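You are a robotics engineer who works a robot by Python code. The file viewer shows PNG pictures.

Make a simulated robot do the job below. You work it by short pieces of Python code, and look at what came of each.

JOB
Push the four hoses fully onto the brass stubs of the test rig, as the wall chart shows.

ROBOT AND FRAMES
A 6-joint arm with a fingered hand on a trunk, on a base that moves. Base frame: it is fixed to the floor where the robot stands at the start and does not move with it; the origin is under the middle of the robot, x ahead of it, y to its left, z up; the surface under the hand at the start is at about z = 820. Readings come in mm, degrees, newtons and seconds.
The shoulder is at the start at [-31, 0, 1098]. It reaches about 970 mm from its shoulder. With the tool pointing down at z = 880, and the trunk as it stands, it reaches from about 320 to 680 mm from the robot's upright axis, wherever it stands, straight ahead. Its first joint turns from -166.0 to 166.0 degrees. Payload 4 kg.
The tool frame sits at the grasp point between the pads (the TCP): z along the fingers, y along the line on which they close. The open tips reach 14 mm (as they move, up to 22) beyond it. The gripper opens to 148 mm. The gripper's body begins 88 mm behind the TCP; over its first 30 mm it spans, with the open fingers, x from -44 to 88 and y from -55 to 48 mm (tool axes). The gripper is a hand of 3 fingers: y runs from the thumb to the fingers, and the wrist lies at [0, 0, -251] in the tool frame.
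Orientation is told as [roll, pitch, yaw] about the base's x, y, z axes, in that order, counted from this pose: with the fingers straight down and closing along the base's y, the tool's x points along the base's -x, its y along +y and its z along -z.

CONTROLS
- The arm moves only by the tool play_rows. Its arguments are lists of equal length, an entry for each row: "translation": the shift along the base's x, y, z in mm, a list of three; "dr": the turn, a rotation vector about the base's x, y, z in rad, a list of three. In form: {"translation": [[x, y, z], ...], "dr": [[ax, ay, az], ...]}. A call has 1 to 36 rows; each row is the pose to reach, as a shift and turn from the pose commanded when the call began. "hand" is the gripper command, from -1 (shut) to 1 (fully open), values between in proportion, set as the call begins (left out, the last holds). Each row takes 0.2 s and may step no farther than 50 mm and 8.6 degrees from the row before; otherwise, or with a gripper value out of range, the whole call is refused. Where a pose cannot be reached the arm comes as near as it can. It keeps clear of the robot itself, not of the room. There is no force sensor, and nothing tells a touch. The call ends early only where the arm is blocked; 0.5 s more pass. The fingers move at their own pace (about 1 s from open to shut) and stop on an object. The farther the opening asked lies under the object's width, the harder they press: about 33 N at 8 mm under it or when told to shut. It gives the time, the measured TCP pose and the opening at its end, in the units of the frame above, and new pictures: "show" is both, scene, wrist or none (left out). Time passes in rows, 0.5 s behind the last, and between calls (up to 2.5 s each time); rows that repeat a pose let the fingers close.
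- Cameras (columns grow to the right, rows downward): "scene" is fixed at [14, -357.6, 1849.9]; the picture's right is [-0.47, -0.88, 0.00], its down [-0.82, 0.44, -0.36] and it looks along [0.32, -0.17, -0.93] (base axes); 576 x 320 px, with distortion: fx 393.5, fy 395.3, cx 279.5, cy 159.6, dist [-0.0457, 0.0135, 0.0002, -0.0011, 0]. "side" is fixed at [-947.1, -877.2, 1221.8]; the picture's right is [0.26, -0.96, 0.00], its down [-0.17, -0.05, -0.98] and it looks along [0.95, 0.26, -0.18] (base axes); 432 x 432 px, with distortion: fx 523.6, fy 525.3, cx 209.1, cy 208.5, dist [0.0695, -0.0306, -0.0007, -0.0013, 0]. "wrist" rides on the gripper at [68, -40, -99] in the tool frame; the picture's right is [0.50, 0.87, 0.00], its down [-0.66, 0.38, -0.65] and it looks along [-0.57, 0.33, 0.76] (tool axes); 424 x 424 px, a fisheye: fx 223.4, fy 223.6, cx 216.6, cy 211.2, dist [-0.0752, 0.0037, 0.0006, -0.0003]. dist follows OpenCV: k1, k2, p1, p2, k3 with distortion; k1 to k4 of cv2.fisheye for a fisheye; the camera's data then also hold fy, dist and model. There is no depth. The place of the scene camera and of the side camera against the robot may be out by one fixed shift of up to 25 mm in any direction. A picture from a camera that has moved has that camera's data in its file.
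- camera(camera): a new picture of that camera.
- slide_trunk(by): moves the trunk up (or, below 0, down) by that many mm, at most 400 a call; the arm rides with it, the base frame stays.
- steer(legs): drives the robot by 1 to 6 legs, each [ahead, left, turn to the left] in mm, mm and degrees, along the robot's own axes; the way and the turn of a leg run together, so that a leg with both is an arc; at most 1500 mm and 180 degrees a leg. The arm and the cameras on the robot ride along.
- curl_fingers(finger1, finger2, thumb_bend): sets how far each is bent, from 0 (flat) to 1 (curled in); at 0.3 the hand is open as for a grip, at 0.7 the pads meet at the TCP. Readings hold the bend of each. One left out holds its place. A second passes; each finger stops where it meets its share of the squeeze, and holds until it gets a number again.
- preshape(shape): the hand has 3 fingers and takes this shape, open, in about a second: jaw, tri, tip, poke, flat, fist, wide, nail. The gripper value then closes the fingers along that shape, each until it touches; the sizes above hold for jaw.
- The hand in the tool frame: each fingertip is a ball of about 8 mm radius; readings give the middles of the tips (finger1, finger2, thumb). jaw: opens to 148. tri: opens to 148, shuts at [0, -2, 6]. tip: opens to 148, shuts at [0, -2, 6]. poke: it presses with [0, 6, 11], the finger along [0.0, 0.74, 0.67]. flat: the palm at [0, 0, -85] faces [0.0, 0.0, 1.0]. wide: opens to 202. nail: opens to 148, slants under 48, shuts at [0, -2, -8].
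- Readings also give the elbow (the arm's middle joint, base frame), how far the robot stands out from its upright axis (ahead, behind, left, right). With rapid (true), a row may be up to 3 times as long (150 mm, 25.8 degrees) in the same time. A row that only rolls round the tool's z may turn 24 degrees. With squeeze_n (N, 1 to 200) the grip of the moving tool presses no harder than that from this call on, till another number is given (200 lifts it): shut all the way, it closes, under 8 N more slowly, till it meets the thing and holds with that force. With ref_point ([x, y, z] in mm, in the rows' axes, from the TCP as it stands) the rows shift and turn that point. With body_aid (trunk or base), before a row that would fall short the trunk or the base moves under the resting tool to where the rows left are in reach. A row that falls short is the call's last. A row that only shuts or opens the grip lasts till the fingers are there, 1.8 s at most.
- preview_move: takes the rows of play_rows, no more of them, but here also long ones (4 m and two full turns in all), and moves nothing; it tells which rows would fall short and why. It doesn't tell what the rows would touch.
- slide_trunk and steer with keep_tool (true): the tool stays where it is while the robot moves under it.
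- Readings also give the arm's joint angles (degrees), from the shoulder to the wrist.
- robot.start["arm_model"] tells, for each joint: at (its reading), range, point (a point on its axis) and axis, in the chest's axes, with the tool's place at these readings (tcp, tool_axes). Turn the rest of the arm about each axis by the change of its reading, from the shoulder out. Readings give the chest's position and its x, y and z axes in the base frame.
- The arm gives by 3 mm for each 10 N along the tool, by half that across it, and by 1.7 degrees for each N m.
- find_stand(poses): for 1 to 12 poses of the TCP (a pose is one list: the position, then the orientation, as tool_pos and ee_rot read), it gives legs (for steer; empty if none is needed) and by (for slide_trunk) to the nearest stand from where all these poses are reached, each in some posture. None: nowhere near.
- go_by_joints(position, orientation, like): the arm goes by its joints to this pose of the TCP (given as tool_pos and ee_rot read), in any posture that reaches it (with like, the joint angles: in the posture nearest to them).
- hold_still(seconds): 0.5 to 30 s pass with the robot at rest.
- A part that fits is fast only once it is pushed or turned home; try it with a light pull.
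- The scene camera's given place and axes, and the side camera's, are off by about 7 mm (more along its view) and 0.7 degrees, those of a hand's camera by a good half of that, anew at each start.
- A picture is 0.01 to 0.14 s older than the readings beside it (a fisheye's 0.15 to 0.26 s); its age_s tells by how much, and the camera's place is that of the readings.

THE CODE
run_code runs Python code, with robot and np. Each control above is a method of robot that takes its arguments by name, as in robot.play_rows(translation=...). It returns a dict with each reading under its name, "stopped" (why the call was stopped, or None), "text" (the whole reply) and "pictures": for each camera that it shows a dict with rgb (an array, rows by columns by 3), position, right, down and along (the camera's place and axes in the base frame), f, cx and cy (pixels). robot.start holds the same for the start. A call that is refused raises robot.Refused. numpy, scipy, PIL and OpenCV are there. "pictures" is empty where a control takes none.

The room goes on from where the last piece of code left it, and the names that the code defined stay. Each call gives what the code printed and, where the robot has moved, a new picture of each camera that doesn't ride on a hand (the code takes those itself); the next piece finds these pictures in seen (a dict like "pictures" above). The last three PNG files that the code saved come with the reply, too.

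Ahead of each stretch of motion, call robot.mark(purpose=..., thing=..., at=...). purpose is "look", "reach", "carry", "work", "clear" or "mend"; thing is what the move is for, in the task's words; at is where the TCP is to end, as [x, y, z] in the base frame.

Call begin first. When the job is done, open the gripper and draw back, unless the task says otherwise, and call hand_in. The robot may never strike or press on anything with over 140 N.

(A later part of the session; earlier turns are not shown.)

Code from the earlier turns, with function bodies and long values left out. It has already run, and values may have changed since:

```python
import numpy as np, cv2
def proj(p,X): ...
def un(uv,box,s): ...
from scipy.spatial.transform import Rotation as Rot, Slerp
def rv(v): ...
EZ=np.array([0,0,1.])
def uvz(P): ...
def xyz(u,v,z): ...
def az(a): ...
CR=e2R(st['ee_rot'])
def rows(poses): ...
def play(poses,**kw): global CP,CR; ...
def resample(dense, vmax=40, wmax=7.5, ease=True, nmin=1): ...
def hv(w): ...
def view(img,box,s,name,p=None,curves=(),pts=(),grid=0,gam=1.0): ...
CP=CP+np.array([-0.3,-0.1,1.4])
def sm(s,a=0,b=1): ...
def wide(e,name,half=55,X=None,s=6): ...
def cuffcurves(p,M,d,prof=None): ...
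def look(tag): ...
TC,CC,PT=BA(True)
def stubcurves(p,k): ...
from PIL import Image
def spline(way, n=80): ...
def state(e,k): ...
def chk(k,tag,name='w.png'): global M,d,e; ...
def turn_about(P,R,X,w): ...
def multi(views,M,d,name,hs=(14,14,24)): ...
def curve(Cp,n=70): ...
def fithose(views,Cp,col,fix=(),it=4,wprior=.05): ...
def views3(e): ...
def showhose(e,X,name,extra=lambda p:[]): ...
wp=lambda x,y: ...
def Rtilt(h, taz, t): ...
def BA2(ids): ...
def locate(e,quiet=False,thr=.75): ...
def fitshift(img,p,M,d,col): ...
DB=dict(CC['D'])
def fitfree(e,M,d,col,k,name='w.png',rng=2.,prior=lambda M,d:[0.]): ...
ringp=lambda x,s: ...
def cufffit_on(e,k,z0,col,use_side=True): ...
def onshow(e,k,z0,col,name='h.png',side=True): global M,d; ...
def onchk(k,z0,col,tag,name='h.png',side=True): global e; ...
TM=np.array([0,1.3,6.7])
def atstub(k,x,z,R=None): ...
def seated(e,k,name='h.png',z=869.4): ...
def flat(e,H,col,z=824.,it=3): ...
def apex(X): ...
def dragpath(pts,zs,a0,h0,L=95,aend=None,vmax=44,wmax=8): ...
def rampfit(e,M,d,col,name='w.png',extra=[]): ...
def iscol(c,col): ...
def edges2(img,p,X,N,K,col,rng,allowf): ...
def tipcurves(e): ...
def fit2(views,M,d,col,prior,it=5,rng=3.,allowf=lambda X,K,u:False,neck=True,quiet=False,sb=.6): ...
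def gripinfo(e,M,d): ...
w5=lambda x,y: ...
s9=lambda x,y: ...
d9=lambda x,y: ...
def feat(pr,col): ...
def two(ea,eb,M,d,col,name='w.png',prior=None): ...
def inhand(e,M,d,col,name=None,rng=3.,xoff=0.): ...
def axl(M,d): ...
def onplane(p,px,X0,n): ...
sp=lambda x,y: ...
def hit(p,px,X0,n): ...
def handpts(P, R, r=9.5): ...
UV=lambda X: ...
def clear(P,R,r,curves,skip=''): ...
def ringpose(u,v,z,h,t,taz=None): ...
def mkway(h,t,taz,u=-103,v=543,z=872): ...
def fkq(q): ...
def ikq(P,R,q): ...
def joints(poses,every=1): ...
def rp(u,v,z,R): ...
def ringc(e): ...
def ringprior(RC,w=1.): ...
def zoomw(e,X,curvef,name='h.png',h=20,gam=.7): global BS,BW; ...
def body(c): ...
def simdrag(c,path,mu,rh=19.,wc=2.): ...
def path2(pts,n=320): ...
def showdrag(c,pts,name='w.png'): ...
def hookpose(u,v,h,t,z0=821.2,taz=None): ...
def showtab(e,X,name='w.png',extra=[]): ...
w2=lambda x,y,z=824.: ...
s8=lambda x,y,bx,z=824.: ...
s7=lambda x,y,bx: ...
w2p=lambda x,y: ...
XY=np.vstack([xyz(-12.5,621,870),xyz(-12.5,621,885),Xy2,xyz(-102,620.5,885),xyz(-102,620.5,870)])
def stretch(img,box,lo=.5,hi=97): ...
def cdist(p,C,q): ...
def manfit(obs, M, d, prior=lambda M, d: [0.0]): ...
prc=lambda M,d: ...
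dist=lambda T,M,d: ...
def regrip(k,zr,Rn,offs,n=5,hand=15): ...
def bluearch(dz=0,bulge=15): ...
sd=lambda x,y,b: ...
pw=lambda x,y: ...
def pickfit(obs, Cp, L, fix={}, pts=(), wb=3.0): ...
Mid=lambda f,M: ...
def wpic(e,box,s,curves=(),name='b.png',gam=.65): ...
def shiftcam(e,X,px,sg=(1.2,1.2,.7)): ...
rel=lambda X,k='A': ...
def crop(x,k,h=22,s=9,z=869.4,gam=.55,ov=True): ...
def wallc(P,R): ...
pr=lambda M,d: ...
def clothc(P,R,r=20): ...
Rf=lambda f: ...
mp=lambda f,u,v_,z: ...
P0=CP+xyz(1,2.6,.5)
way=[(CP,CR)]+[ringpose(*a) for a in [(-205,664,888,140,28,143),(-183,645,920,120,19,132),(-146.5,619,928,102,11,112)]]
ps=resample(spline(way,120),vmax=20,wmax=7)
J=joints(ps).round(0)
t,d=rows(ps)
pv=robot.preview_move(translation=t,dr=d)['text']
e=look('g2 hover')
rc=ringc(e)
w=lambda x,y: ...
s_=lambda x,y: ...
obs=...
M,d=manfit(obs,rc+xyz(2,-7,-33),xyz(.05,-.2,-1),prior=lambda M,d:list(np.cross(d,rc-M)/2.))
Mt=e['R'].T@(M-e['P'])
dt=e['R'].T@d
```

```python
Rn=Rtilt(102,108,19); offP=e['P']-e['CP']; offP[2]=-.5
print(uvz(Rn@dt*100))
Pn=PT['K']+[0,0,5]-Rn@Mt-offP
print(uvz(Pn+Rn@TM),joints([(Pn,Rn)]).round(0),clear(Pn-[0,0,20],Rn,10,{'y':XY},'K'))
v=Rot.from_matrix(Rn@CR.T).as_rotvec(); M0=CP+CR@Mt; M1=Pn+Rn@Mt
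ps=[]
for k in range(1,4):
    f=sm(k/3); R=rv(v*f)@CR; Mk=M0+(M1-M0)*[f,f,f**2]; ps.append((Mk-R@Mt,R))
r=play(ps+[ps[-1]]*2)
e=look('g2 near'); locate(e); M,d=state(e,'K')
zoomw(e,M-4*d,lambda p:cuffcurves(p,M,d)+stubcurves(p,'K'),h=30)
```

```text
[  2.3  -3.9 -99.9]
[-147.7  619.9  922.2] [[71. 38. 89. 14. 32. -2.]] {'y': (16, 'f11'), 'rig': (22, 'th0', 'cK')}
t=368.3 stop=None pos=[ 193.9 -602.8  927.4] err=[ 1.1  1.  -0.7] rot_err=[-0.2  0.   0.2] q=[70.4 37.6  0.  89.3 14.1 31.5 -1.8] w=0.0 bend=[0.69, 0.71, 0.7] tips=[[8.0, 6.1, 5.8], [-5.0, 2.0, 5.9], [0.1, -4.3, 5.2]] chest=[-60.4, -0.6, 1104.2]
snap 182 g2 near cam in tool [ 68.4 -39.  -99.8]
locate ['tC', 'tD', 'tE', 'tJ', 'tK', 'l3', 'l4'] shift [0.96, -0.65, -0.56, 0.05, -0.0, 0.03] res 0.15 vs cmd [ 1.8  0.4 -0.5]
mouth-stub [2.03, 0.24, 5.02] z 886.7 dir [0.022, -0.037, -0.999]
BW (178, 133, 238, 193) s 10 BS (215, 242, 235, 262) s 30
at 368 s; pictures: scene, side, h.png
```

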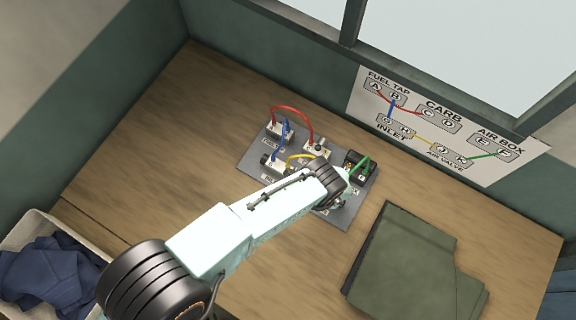

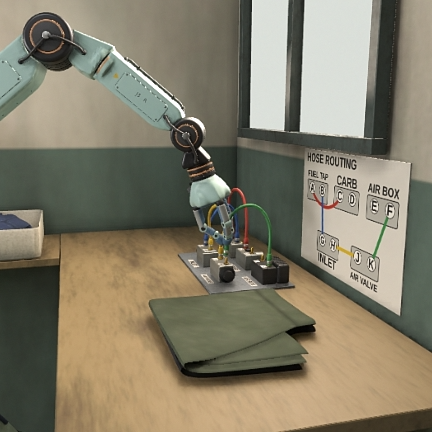

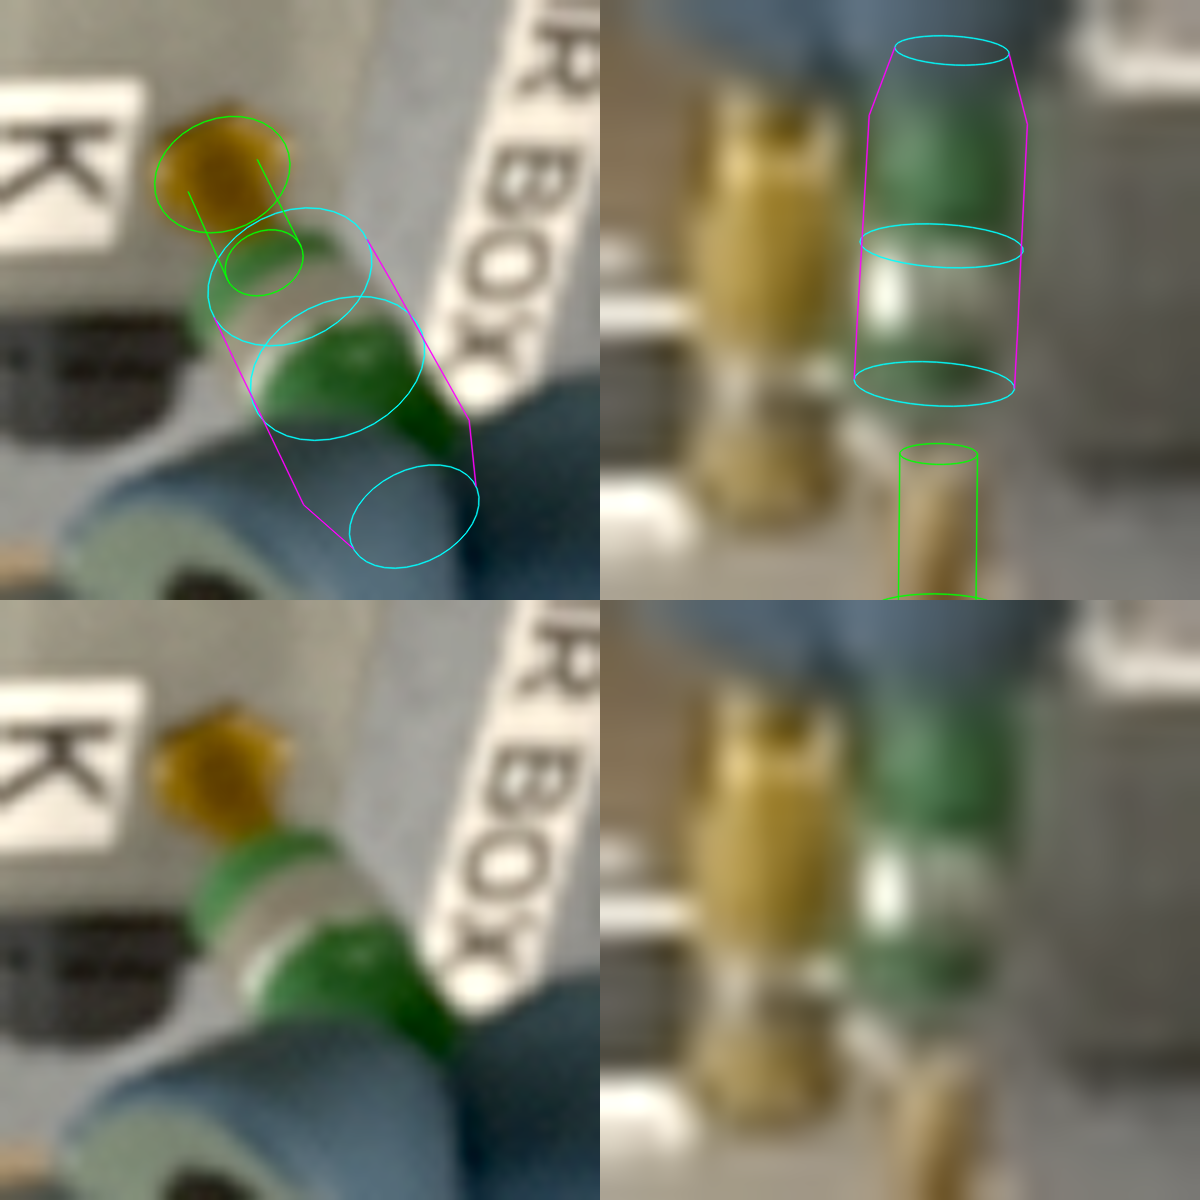

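```python
rc=ringc(e)
obs=[(e['cam'],w(*q),('ring',0,6.2),.4) for q in [(187,310),(212,260),(265,228),(325,229)]]+[(e['cam'],w(*q),'sil',.4) for q in [(203,355),(250,418),(365,275),(420,345),(460,425)]]+[(DB,s_(*q),'sil',.35) for q in [(840,370),(865,150),(997,370),(1015,250),(1025,150)]]+[(DB,s_(917,398),('ax',0),.4)]
M,d=manfit(obs,M,d,prior=lambda M,d:list(np.cross(d,rc-M)/2.5)+[((M-rc)@d-35.5)/1.])
Mt=e['R'].T@(M-e['P']); dt=e['R'].T@d; state(e,'K'); print('ring l',(M-rc)@d, 'off',np.linalg.norm(np.cross(d,rc-M)),rel(rc,'K'))
zoomw(e,M-4*d,lambda p:cuffcurves(p,M,d)+stubcurves(p,'K'),h=30)
```

```text
res [-0.5, 0.6, 0.9, -0.5, 0.8, -0.6, -0.5, -1.1, 1.1, -0.4, 0.3, -0.8, 0.1, 0.4, 0.6, -0.8, 0.6, 1.1, -0.0, 0.3] sd uvz [0.4 0.2 0.5]
mouth-stub [0.55, -1.03, 5.1] z 886.8 dir [-0.064, -0.085, -0.994]
ring l 35.83596396363269 off 3.147087351838858 [1.2, -0.6, 922.8]
BW (176, 134, 236, 194) s 10 BS (215, 242, 235, 262) s 30
at 368 s; pictures: h.png
```

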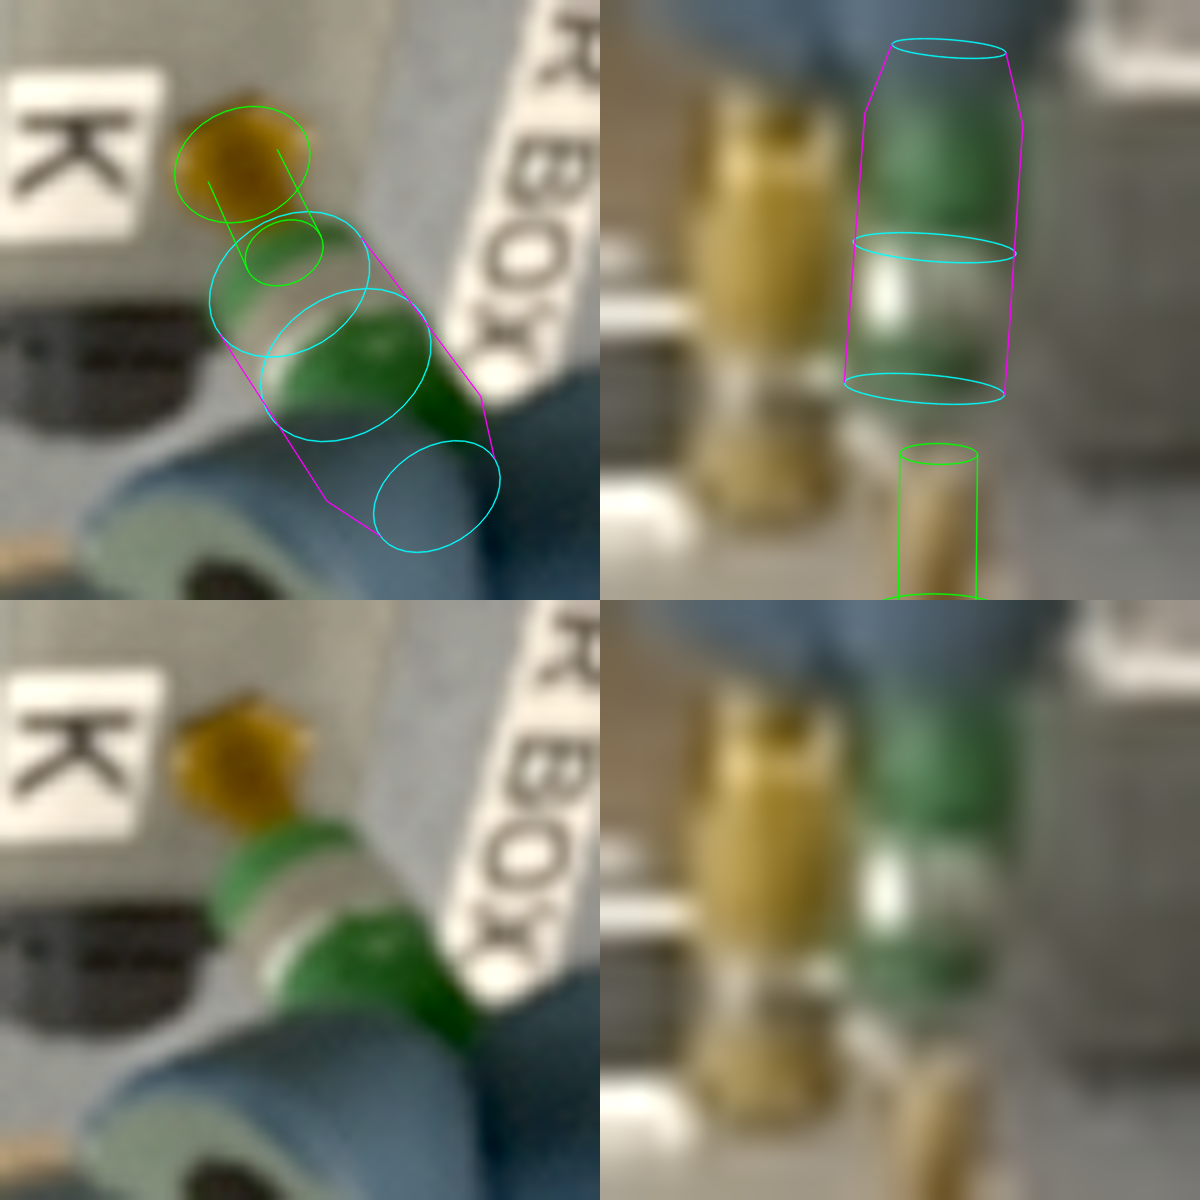

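```python
P0=CP.copy()
seq=[(-.5,1.2,-1.2),(-.6,1.2,-4.5),(-.8,1.0,-8.5),(-1.1,.6,-12)]
robot.mark(purpose='work',thing='push green hose onto stub K',at=(P0+xyz(*seq[-1])).round(0).tolist())
r=play([(P0+xyz(*a),CR) for a in seq]+[(P0+xyz(*seq[-1]),CR)]*2)
e=look('g2 hook'); locate(e); M,d=state(e,'K'); print(rel(ringc(e),'K'))
Ms=PT['K']-[0,0,5]
zoomw(e,Ms+[0,0,8],lambda p:cuffcurves(p,Ms,-EZ)+stubcurves(p,'K'),h=30)
```

```text
t=369.6 stop=None pos=[ 191.8 -605.   917.9] err=[-0.4 -0.1  1.8] rot_err=[-0.3 -0.   0.2] q=[70.4 38.7  0.  89.5 14.8 30.2 -2.6] w=0.0 bend=[0.69, 0.71, 0.7] tips=[[8.0, 6.1, 5.8], [-5.0, 2.0, 5.9], [0.1, -4.3, 5.2]] chest=[-60.5, -0.5, 1104.2]
snap 183 g2 hook cam in tool [ 68.9 -39.5 -98. ]
locate ['tC', 'tD', 'tE', 'tJ', 'tK', 'l3', 'l4'] shift [0.68, 0.13, -0.3, 0.06, 0.0, 0.06] res 0.21 vs cmd [ 0.8 -0.3  1. ]
mouth-stub [-1.63, -1.02, -5.41] z 876.3 dir [-0.064, -0.083, -0.994]
[-1.0, -0.7, 912.3]
BW (179, 136, 239, 196) s 10 BS (215, 245, 235, 265) s 30
at 370 s; pictures: scene, side, h.png
```

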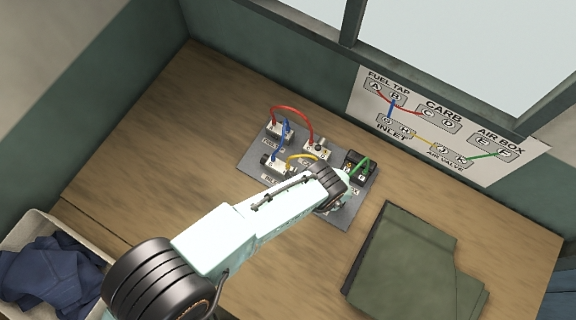

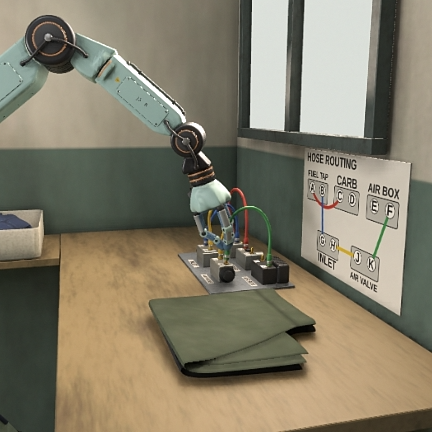

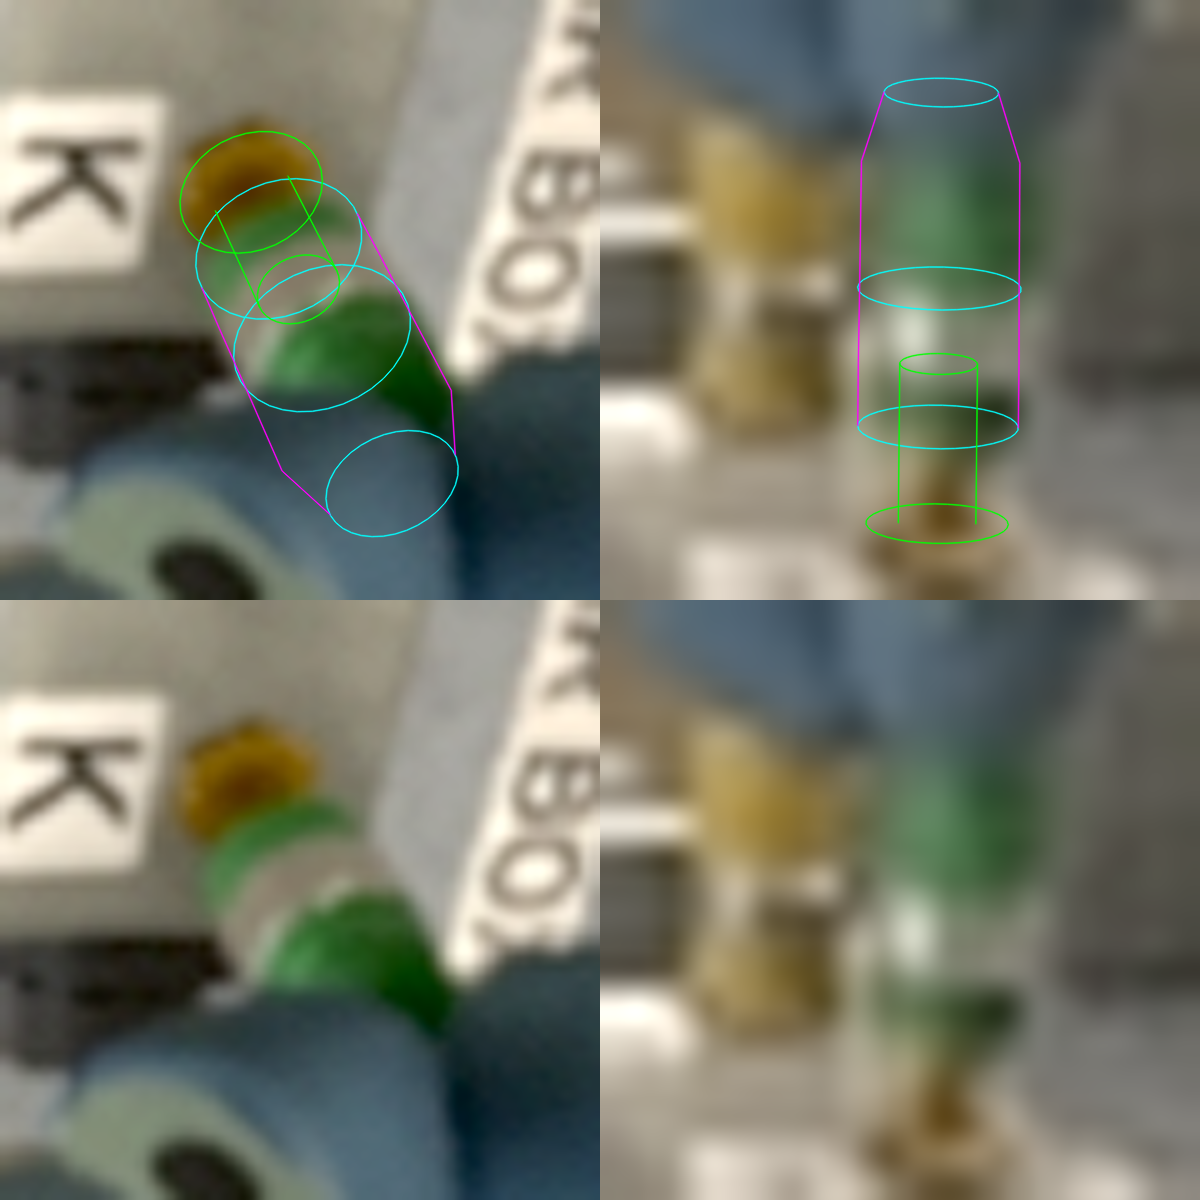

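```python
c=CP+CR@TM; Rn=Rtilt(102,108,14); Rm=Rtilt(102,108,16.5)
r=play([(CP,CR)],hand=hv(8))
ps=[(c+xyz(.3,.3,-2.5)-Rm@TM,Rm),(c+xyz(.5,.6,-5.5)-Rn@TM,Rn)]
r=play(ps)
r=play([(CP,CR)],hand=-1,squeeze_n=200)
e=look('g2 ring'); locate(e); print(rel(ringc(e),'K'))
seated(e,'K',z=877)
```

```text
t=370.9 stop=None pos=[ 194.1 -604.1  914.7] err=[ 1.9  0.8 -1.4] rot_err=[-0.1 -0.1  0.1] q=[70.4 38.8  0.  89.5 14.7 30.2 -2.5] w=9.1 bend=[0.68, 0.67, 0.68] tips=[[11.2, 6.2, 6.2], [-11.1, 6.4, 6.5], [0.2, -11.6, 4.9]] chest=[-60.4, -0.6, 1104.2]
t=371.9 stop=None pos=[ 193.8 -605.5  909.5] err=[ 0.7  0.1 -1.4] rot_err=[-0.4  0.2  0. ] q=[70.4 41.4  0.  83.9 12.2 37.9  0.1] w=8.5 bend=[0.68, 0.68, 0.68] tips=[[11.2, 6.2, 6.2], [-10.9, 6.5, 6.1], [0.2, -11.6, 4.9]] chest=[-60.4, -0.5, 1104.2]
t=372.8 stop=None pos=[ 193.7 -605.6  909.4] err=[ 0.6  0.  -1.5] rot_err=[-0.2  0.1  0. ] q=[70.4 41.4  0.  84.  12.2 37.8  0. ] w=0.1 bend=[0.7, 0.7, 0.7] tips=[[6.7, 4.1, 5.1], [-6.0, 3.9, 6.1], [0.6, -6.8, 6.9]] chest=[-60.4, -0.6, 1104.2]
snap 184 g2 ring cam in tool [  68.2  -40.4 -100.8]
locate ['tC', 'tD', 'tE', 'tJ', 'tK', 'l3', 'l4'] shift [0.27, -0.31, 0.48, 0.03, 0.03, 0.09] res 0.19 vs cmd [ 0.4 -0.6  0.4]
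[-1.0, -1.2, 905.6]
toolpose vs cmd [ 0.3  0.1 -0.1] tips-stub [[3.8, 4.0, 907.5], [-8.2, -0.0, 906.2], [1.4, -7.5, 903.0]]
at 373 s; pictures: scene, side, h.png
```

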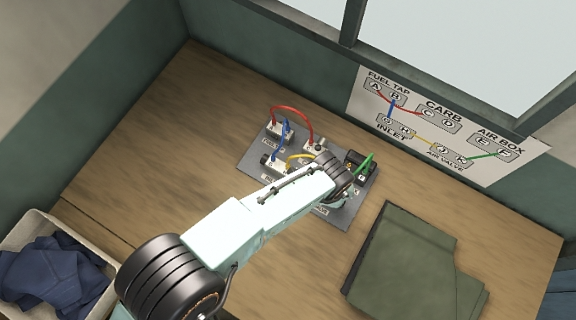

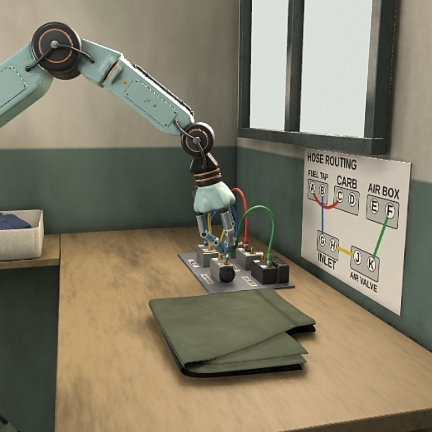

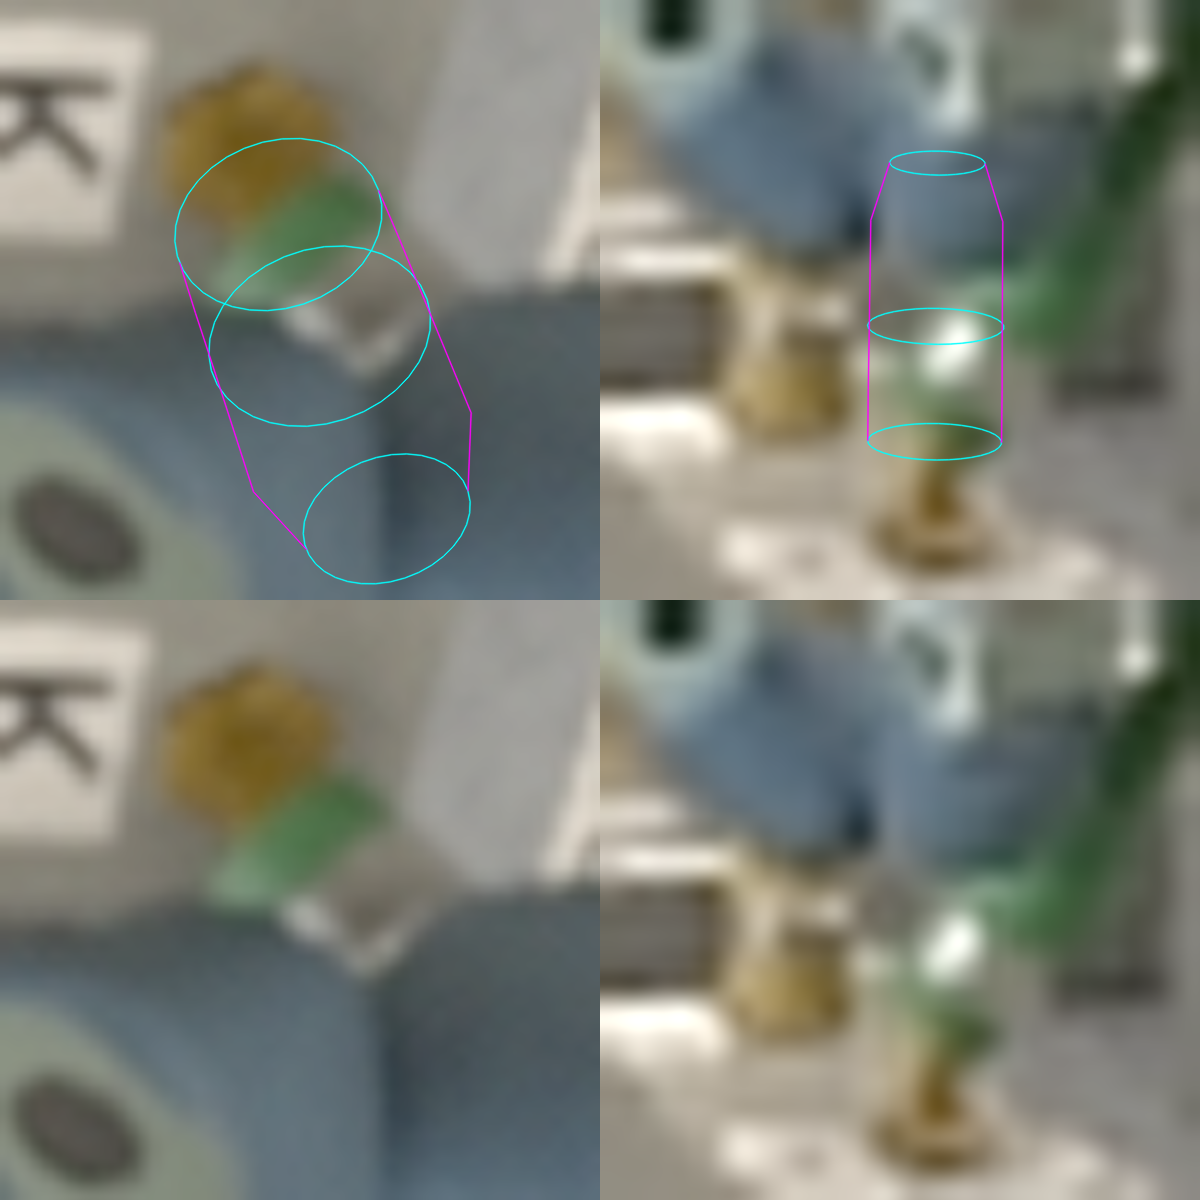

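```python
wpic(e,(170,130,330,330),5,stubcurves(e['cam'],'K'),name='a.png')
u=proj(DB,PT['K']); bD=(int(u[0])-15,int(u[1])-55,int(u[0])+55,int(u[1])+15); print(bD)
Image.fromarray(view(e['D']['rgb'],bD,15,None,DB,stubcurves(DB,'K'),gam=.7)).save('b.png')
```

```text
(170, 130, 330, 330) 5
(210, 201, 280, 271)
at 373 s; pictures: a.png, b.png
```

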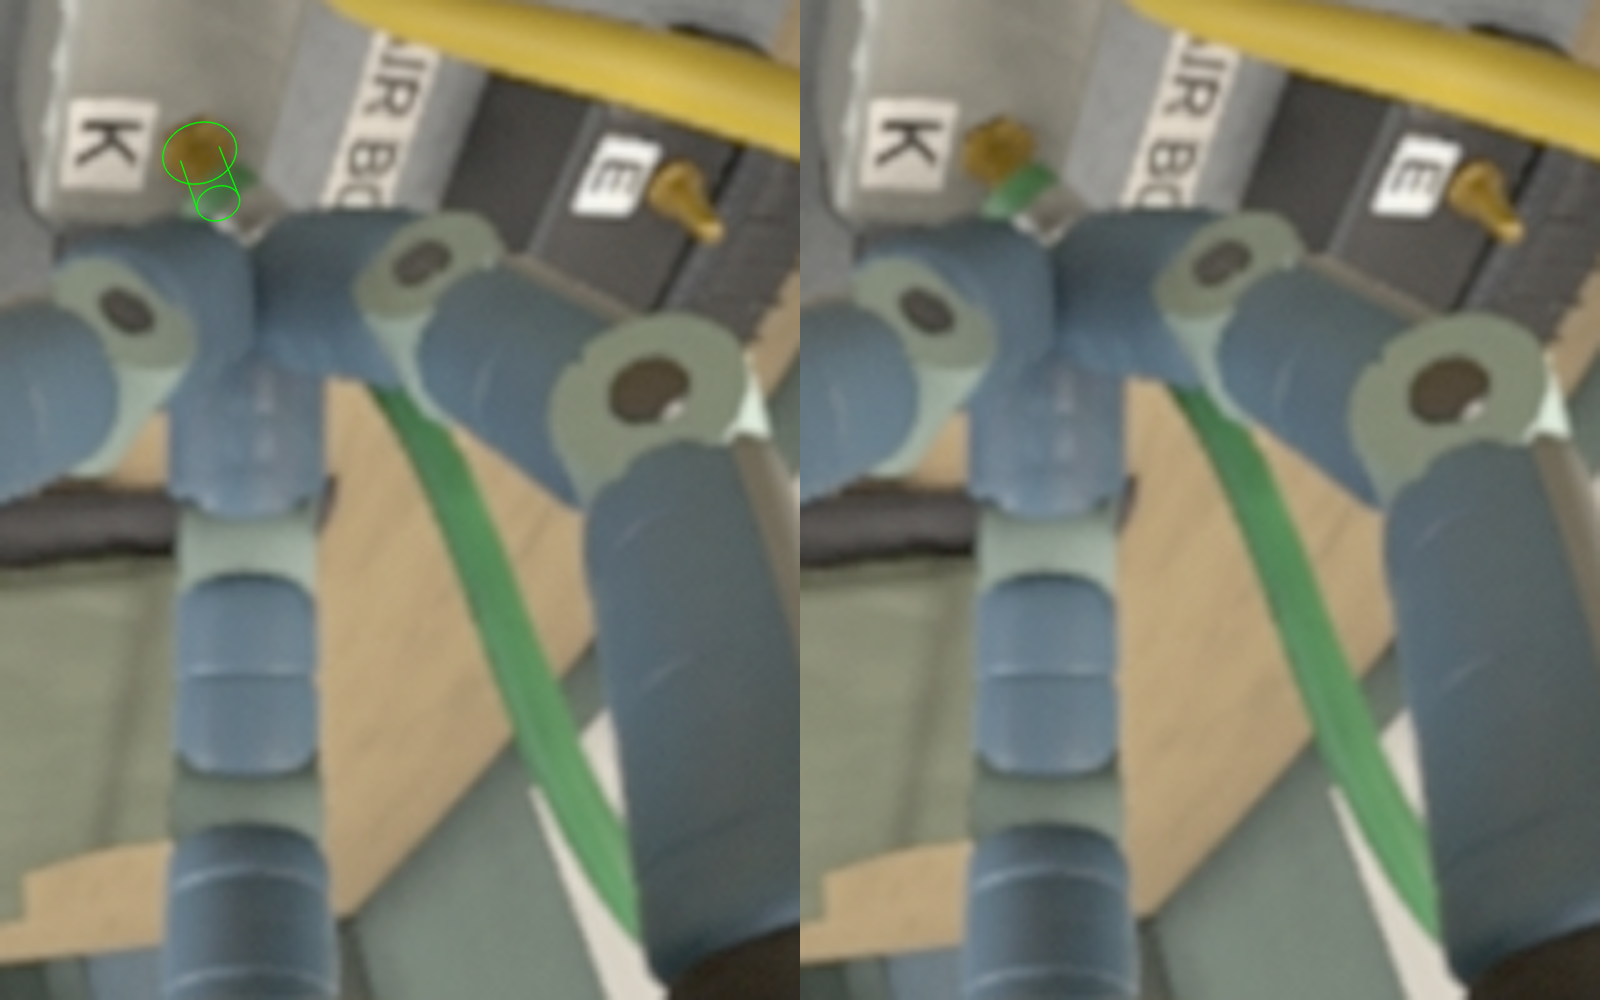

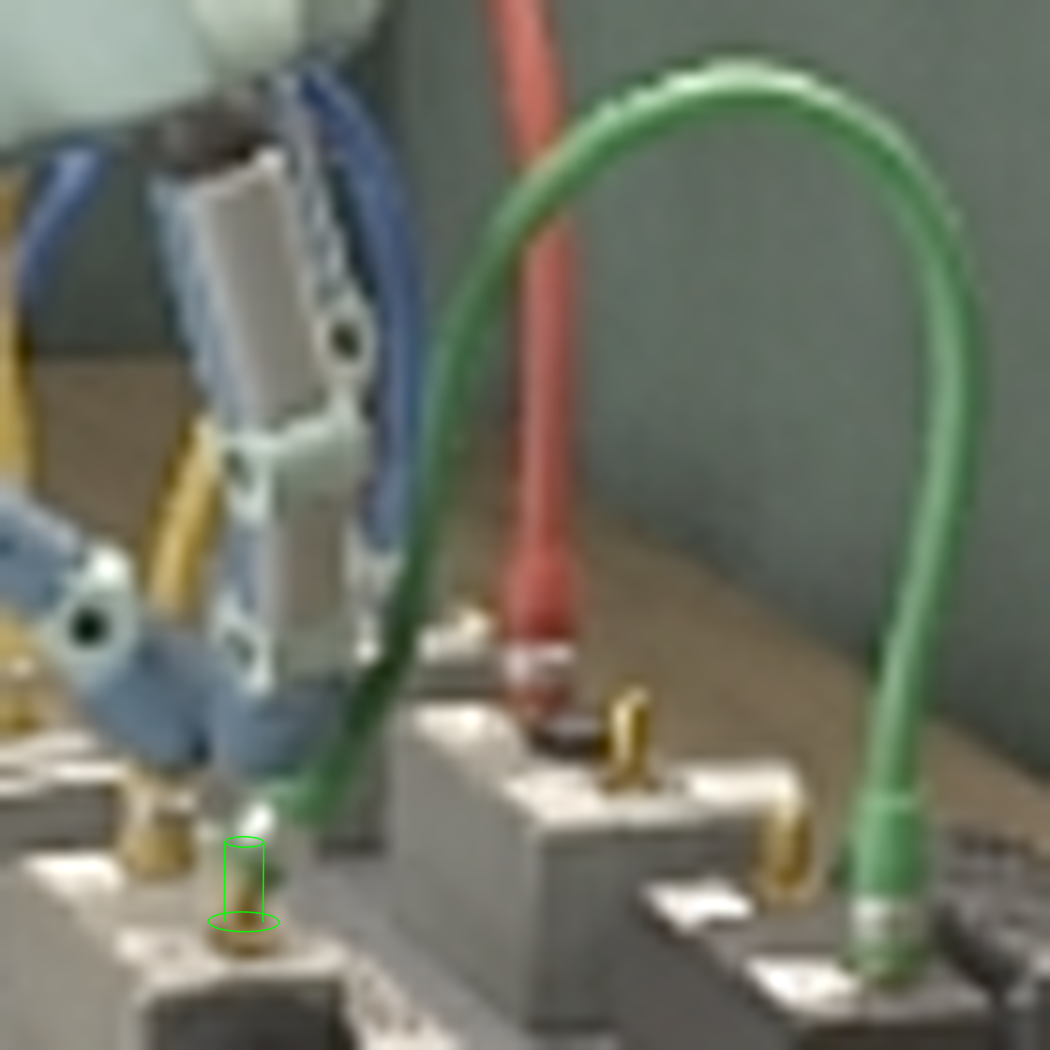

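```python
b5=(170,130); bD=(210,201)
W_=[un(q,b5,5) for q in [(410,410),(450,490),(490,590),(530,690),(570,790),(615,885)]]
D_=[un(q,bD,15) for q in [(385,670),(410,590),(425,490),(445,390),(480,290),(540,190),(620,120),(740,85),(850,125),(920,210),(950,330),(945,470),(915,630)]]
w=lambda x,y:un((x,y),BWk,12); u_=proj(e['cam'],PT['K']); BWk=(int(u_[0])-24,int(u_[1])-22)
obs=[(e['cam'],w(*q),('ring',0,6.2),.4) for q in [(210,285),(265,222),(335,178),(372,185)]]+[(e['cam'],w(*q),'sil',.4) for q in [(390,215),(455,290)]]+[(DB,un(q,bD,15),'sil',.4) for q in [(282,885),(335,820),(215,835),(275,785)]]+[(DB,un((350,738),bD,15),('ax',26.5),1.)]
M,d=manfit(obs,PT['K']+xyz(1,-1,-1),xyz(.2,-.6,-.77),prior=lambda M,d:list(np.cross(d,PT['K']-M)/1.5))
nk=M-26.5*d; print('mouth',rel(M,'K'),uvz(d*100),'neck',rel(nk,'K'))
g=[(-188,710,896),(-190,715,930),(-188,712,965),(-178,690,990),(-166,665,980),(-158,650,950),(-154,643,922),uvz(nk)]
CpG,XG=pickfit([(e['cam'],W_),(DB,D_)],[xyz(*a) for a in g],252,{0:xyz(-188.1,710.3,896),7:nk},wb=.7)
print([rel(x,'K') for x in XG[-16::2]])
zoomw(e,M-10*d,lambda p:cuffcurves(p,M,d)+stubcurves(p,'K')+[(XG,1)],h=30)
```

```text
res [0.6, -0.3, -0.6, -0.7, 0.9, 0.2, 0.2, -0.4, -0.2, 1.6, 0.2, 0.4, 1.6, -0.3, -0.2] sd uvz [0.5 0.3 0.4]
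mouth [-0.5, 0.2, 878.3] [ 35.  -53.1 -77.1] neck [-9.8, 14.2, 898.8]
rms px 0.14 len 253
[[-13.8, 24.3, 939.5], [-12.6, 23.7, 933.7], [-11.4, 23.1, 927.8], [-10.3, 22.5, 922.1], [-9.5, 21.5, 916.5], [-9.0, 20.2, 911.2], [-8.9, 18.3, 906.0], [-9.3, 15.8, 901.2]]
BW (190, 148, 250, 208) s 10 BS (218, 245, 238, 265) s 30
at 373 s; pictures: h.png
```

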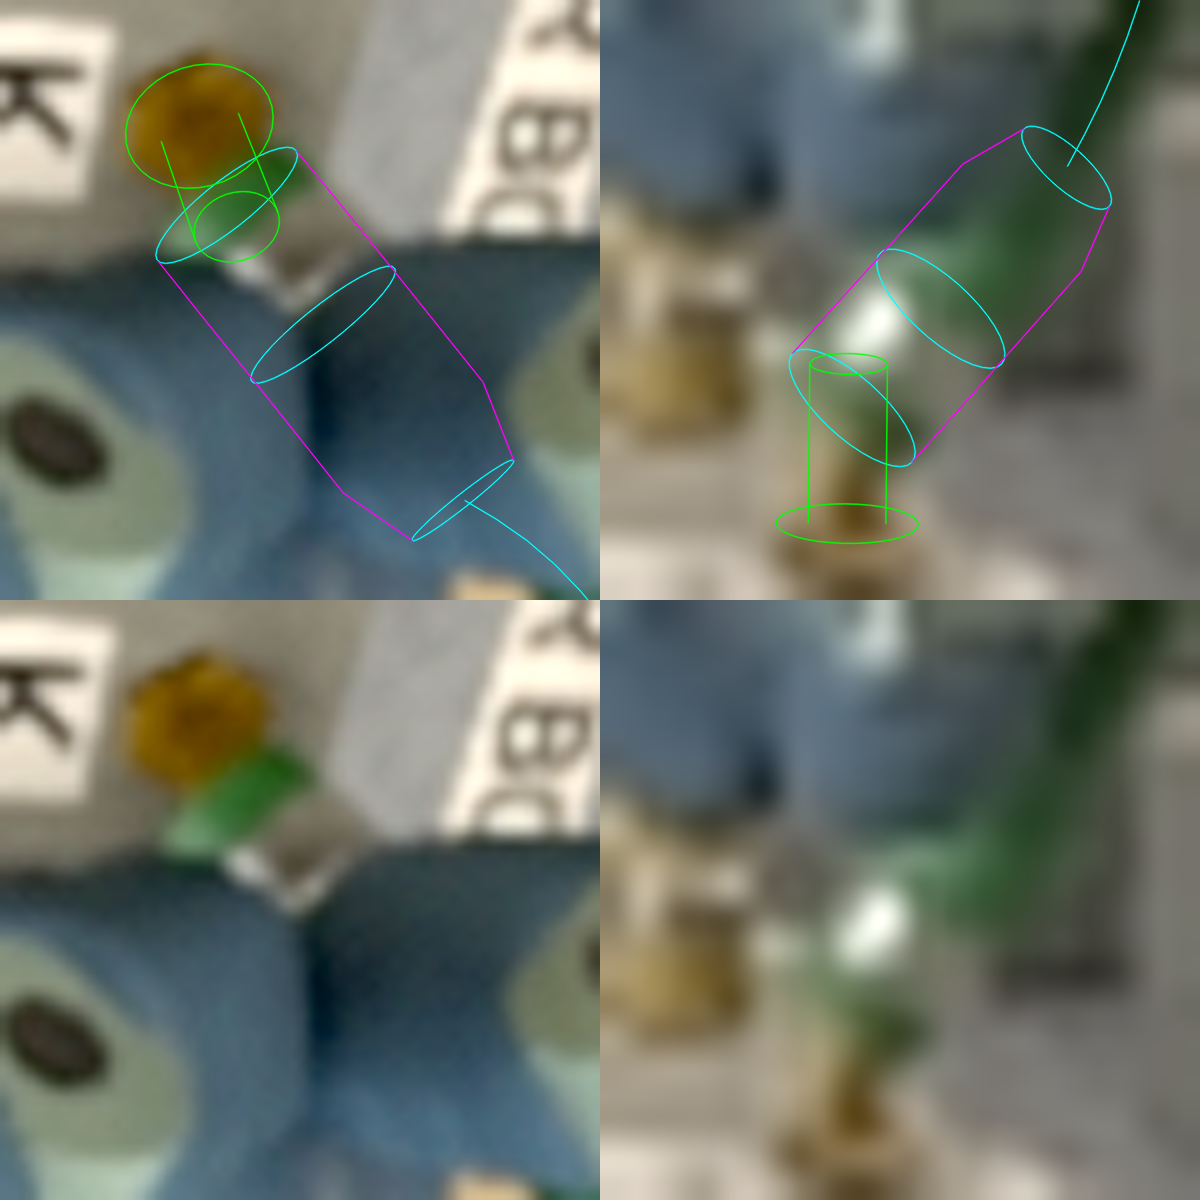

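```python
c=CP+CR@TM; Rn=Rtilt(102,108,10); Rm=Rtilt(102,108,12)
seq=[((0,0,3),CR),((-.5,1,7),CR),((-3,8,9),Rm),((-6,16,9),Rn),((-8.3,21.5,9),Rn)]
ps=[(c+xyz(*a)-R@TM,R) for a,R in seq]
print([clear(P,R,18,{'y':XY,'g':XG},'K') for P,R in ps])
robot.mark(purpose='mend',thing='green cuff leaning on stub K',at=ps[-1][0].round(0).tolist())
r=play(ps+[ps[-1]]*2,hand=hv(23))
e=look('g2 catch'); locate(e); print(rel(ringc(e),'K'))
wpic(e,(150,120,290,280),6,stubcurves(e['cam'],'K')+[(XG,1)],name='a.png')
Image.fromarray(view(e['D']['rgb'],(210,226,250,266),25,None,DB,stubcurves(DB,'K'),gam=.7)).save('b.png')
```

```text
[{'y': (16, 'f11'), 'g': (7, 'f20'), 'rig': (26, 'th0', 'tK')}, {'y': (18, 'f11'), 'g': (8, 'f20'), 'rig': (30, 'th0', 'tK')}, {'y': (23, 'f11'), 'g': (5, 'f10'), 'rig': (32, 'th0', 'cK')}, {'y': (28, 'cam'), 'g': (4, 'f10'), 'rig': (32, 'th0', 'cK')}, {'y': (25, 'cam'), 'g': (4, 'th0'), 'rig': (32, 'th0', 'cK')}]
t=374.4 stop=None pos=[ 199.1 -627.4  919.8] err=[ 1.9  1.3 -0.3] rot_err=[-0.3 -0.1  0.1] q=[70.9 46.2  0.  72.2 10.7 48.7  1.6] w=23.7 bend=[0.64, 0.64, 0.64] tips=[[17.1, 10.1, 5.6], [-16.7, 11.1, 6.8], [-0.2, -20.1, 6.0]] chest=[-60.4, -0.6, 1104.2]
snap 185 g2 catch cam in tool [ 66.8 -40.7 -99.4]
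locate ['tC', 'tD', 'tE', 'tJ', 'tK', 'l3', 'l4', 'l5', 'l6'] shift [0.51, -0.44, -0.35, 0.01, 0.02, 0.06] res 0.21 vs cmd [ 2.  -1.  -0.1]
[-8.1, 19.9, 914.0]
(150, 120, 290, 280) 6
at 375 s; pictures: scene, side, a.png, b.png
```

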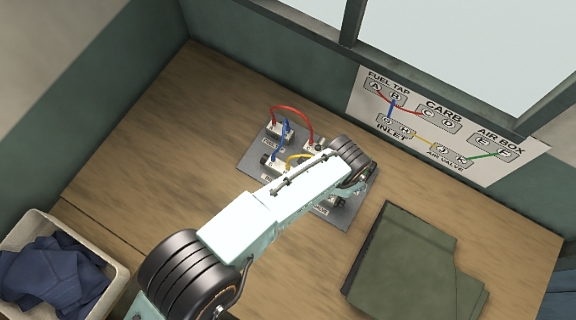

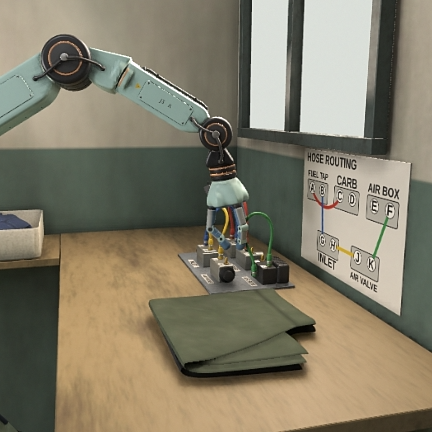

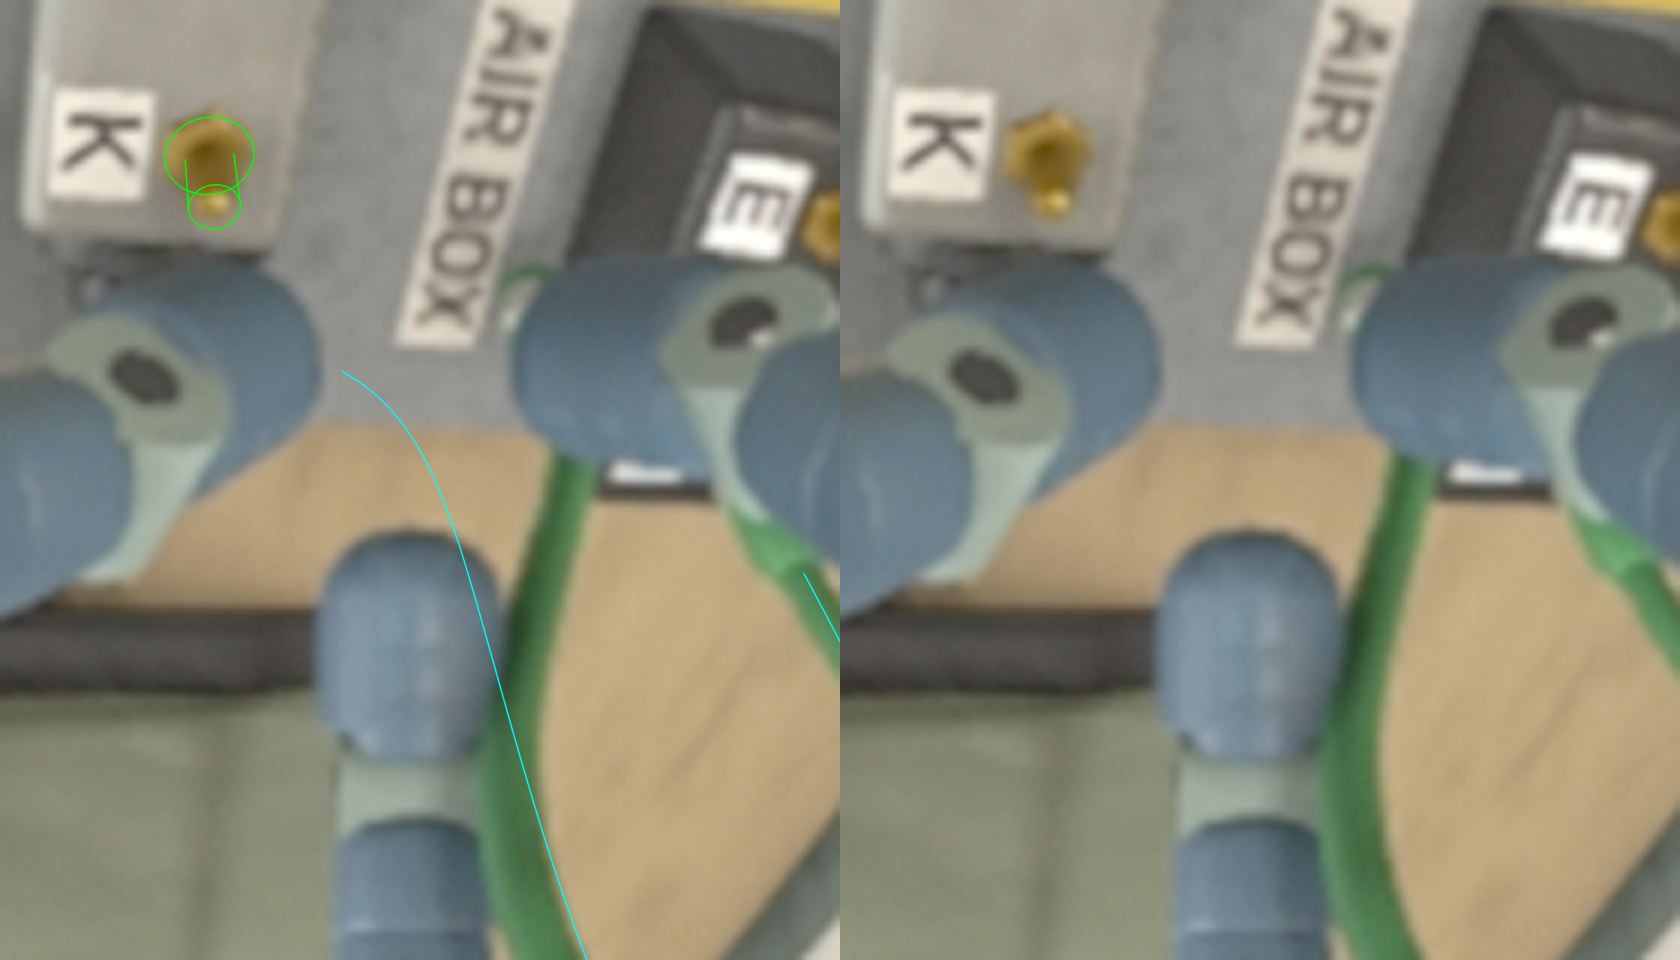

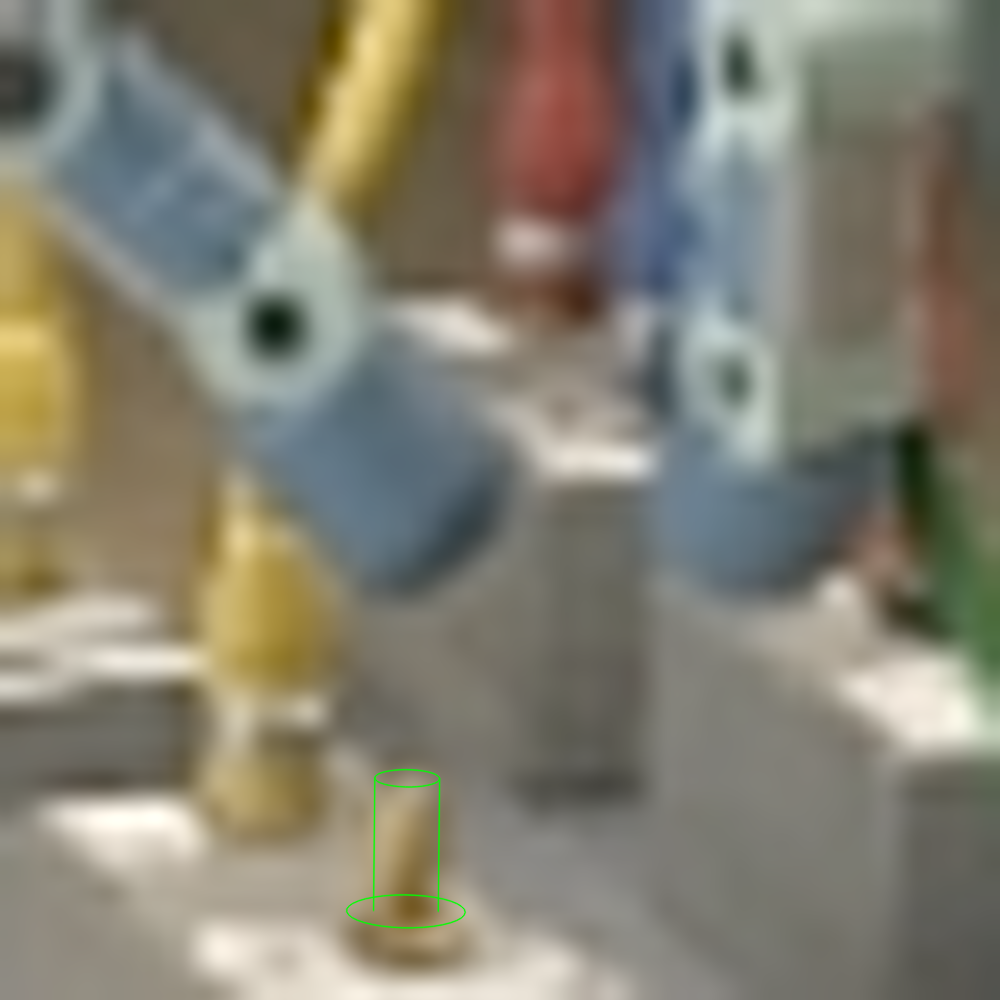

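```python
Image.fromarray(view(e['p']['rgb'],(180,130,380,380),4,None,gam=.65)).save('a.png')
bD=(220,203,290,293)
Image.fromarray(view(e['D']['rgb'],bD,12,None,gam=.7)).save('b.png')
```

```text
at 375 s; pictures: a.png, b.png
```

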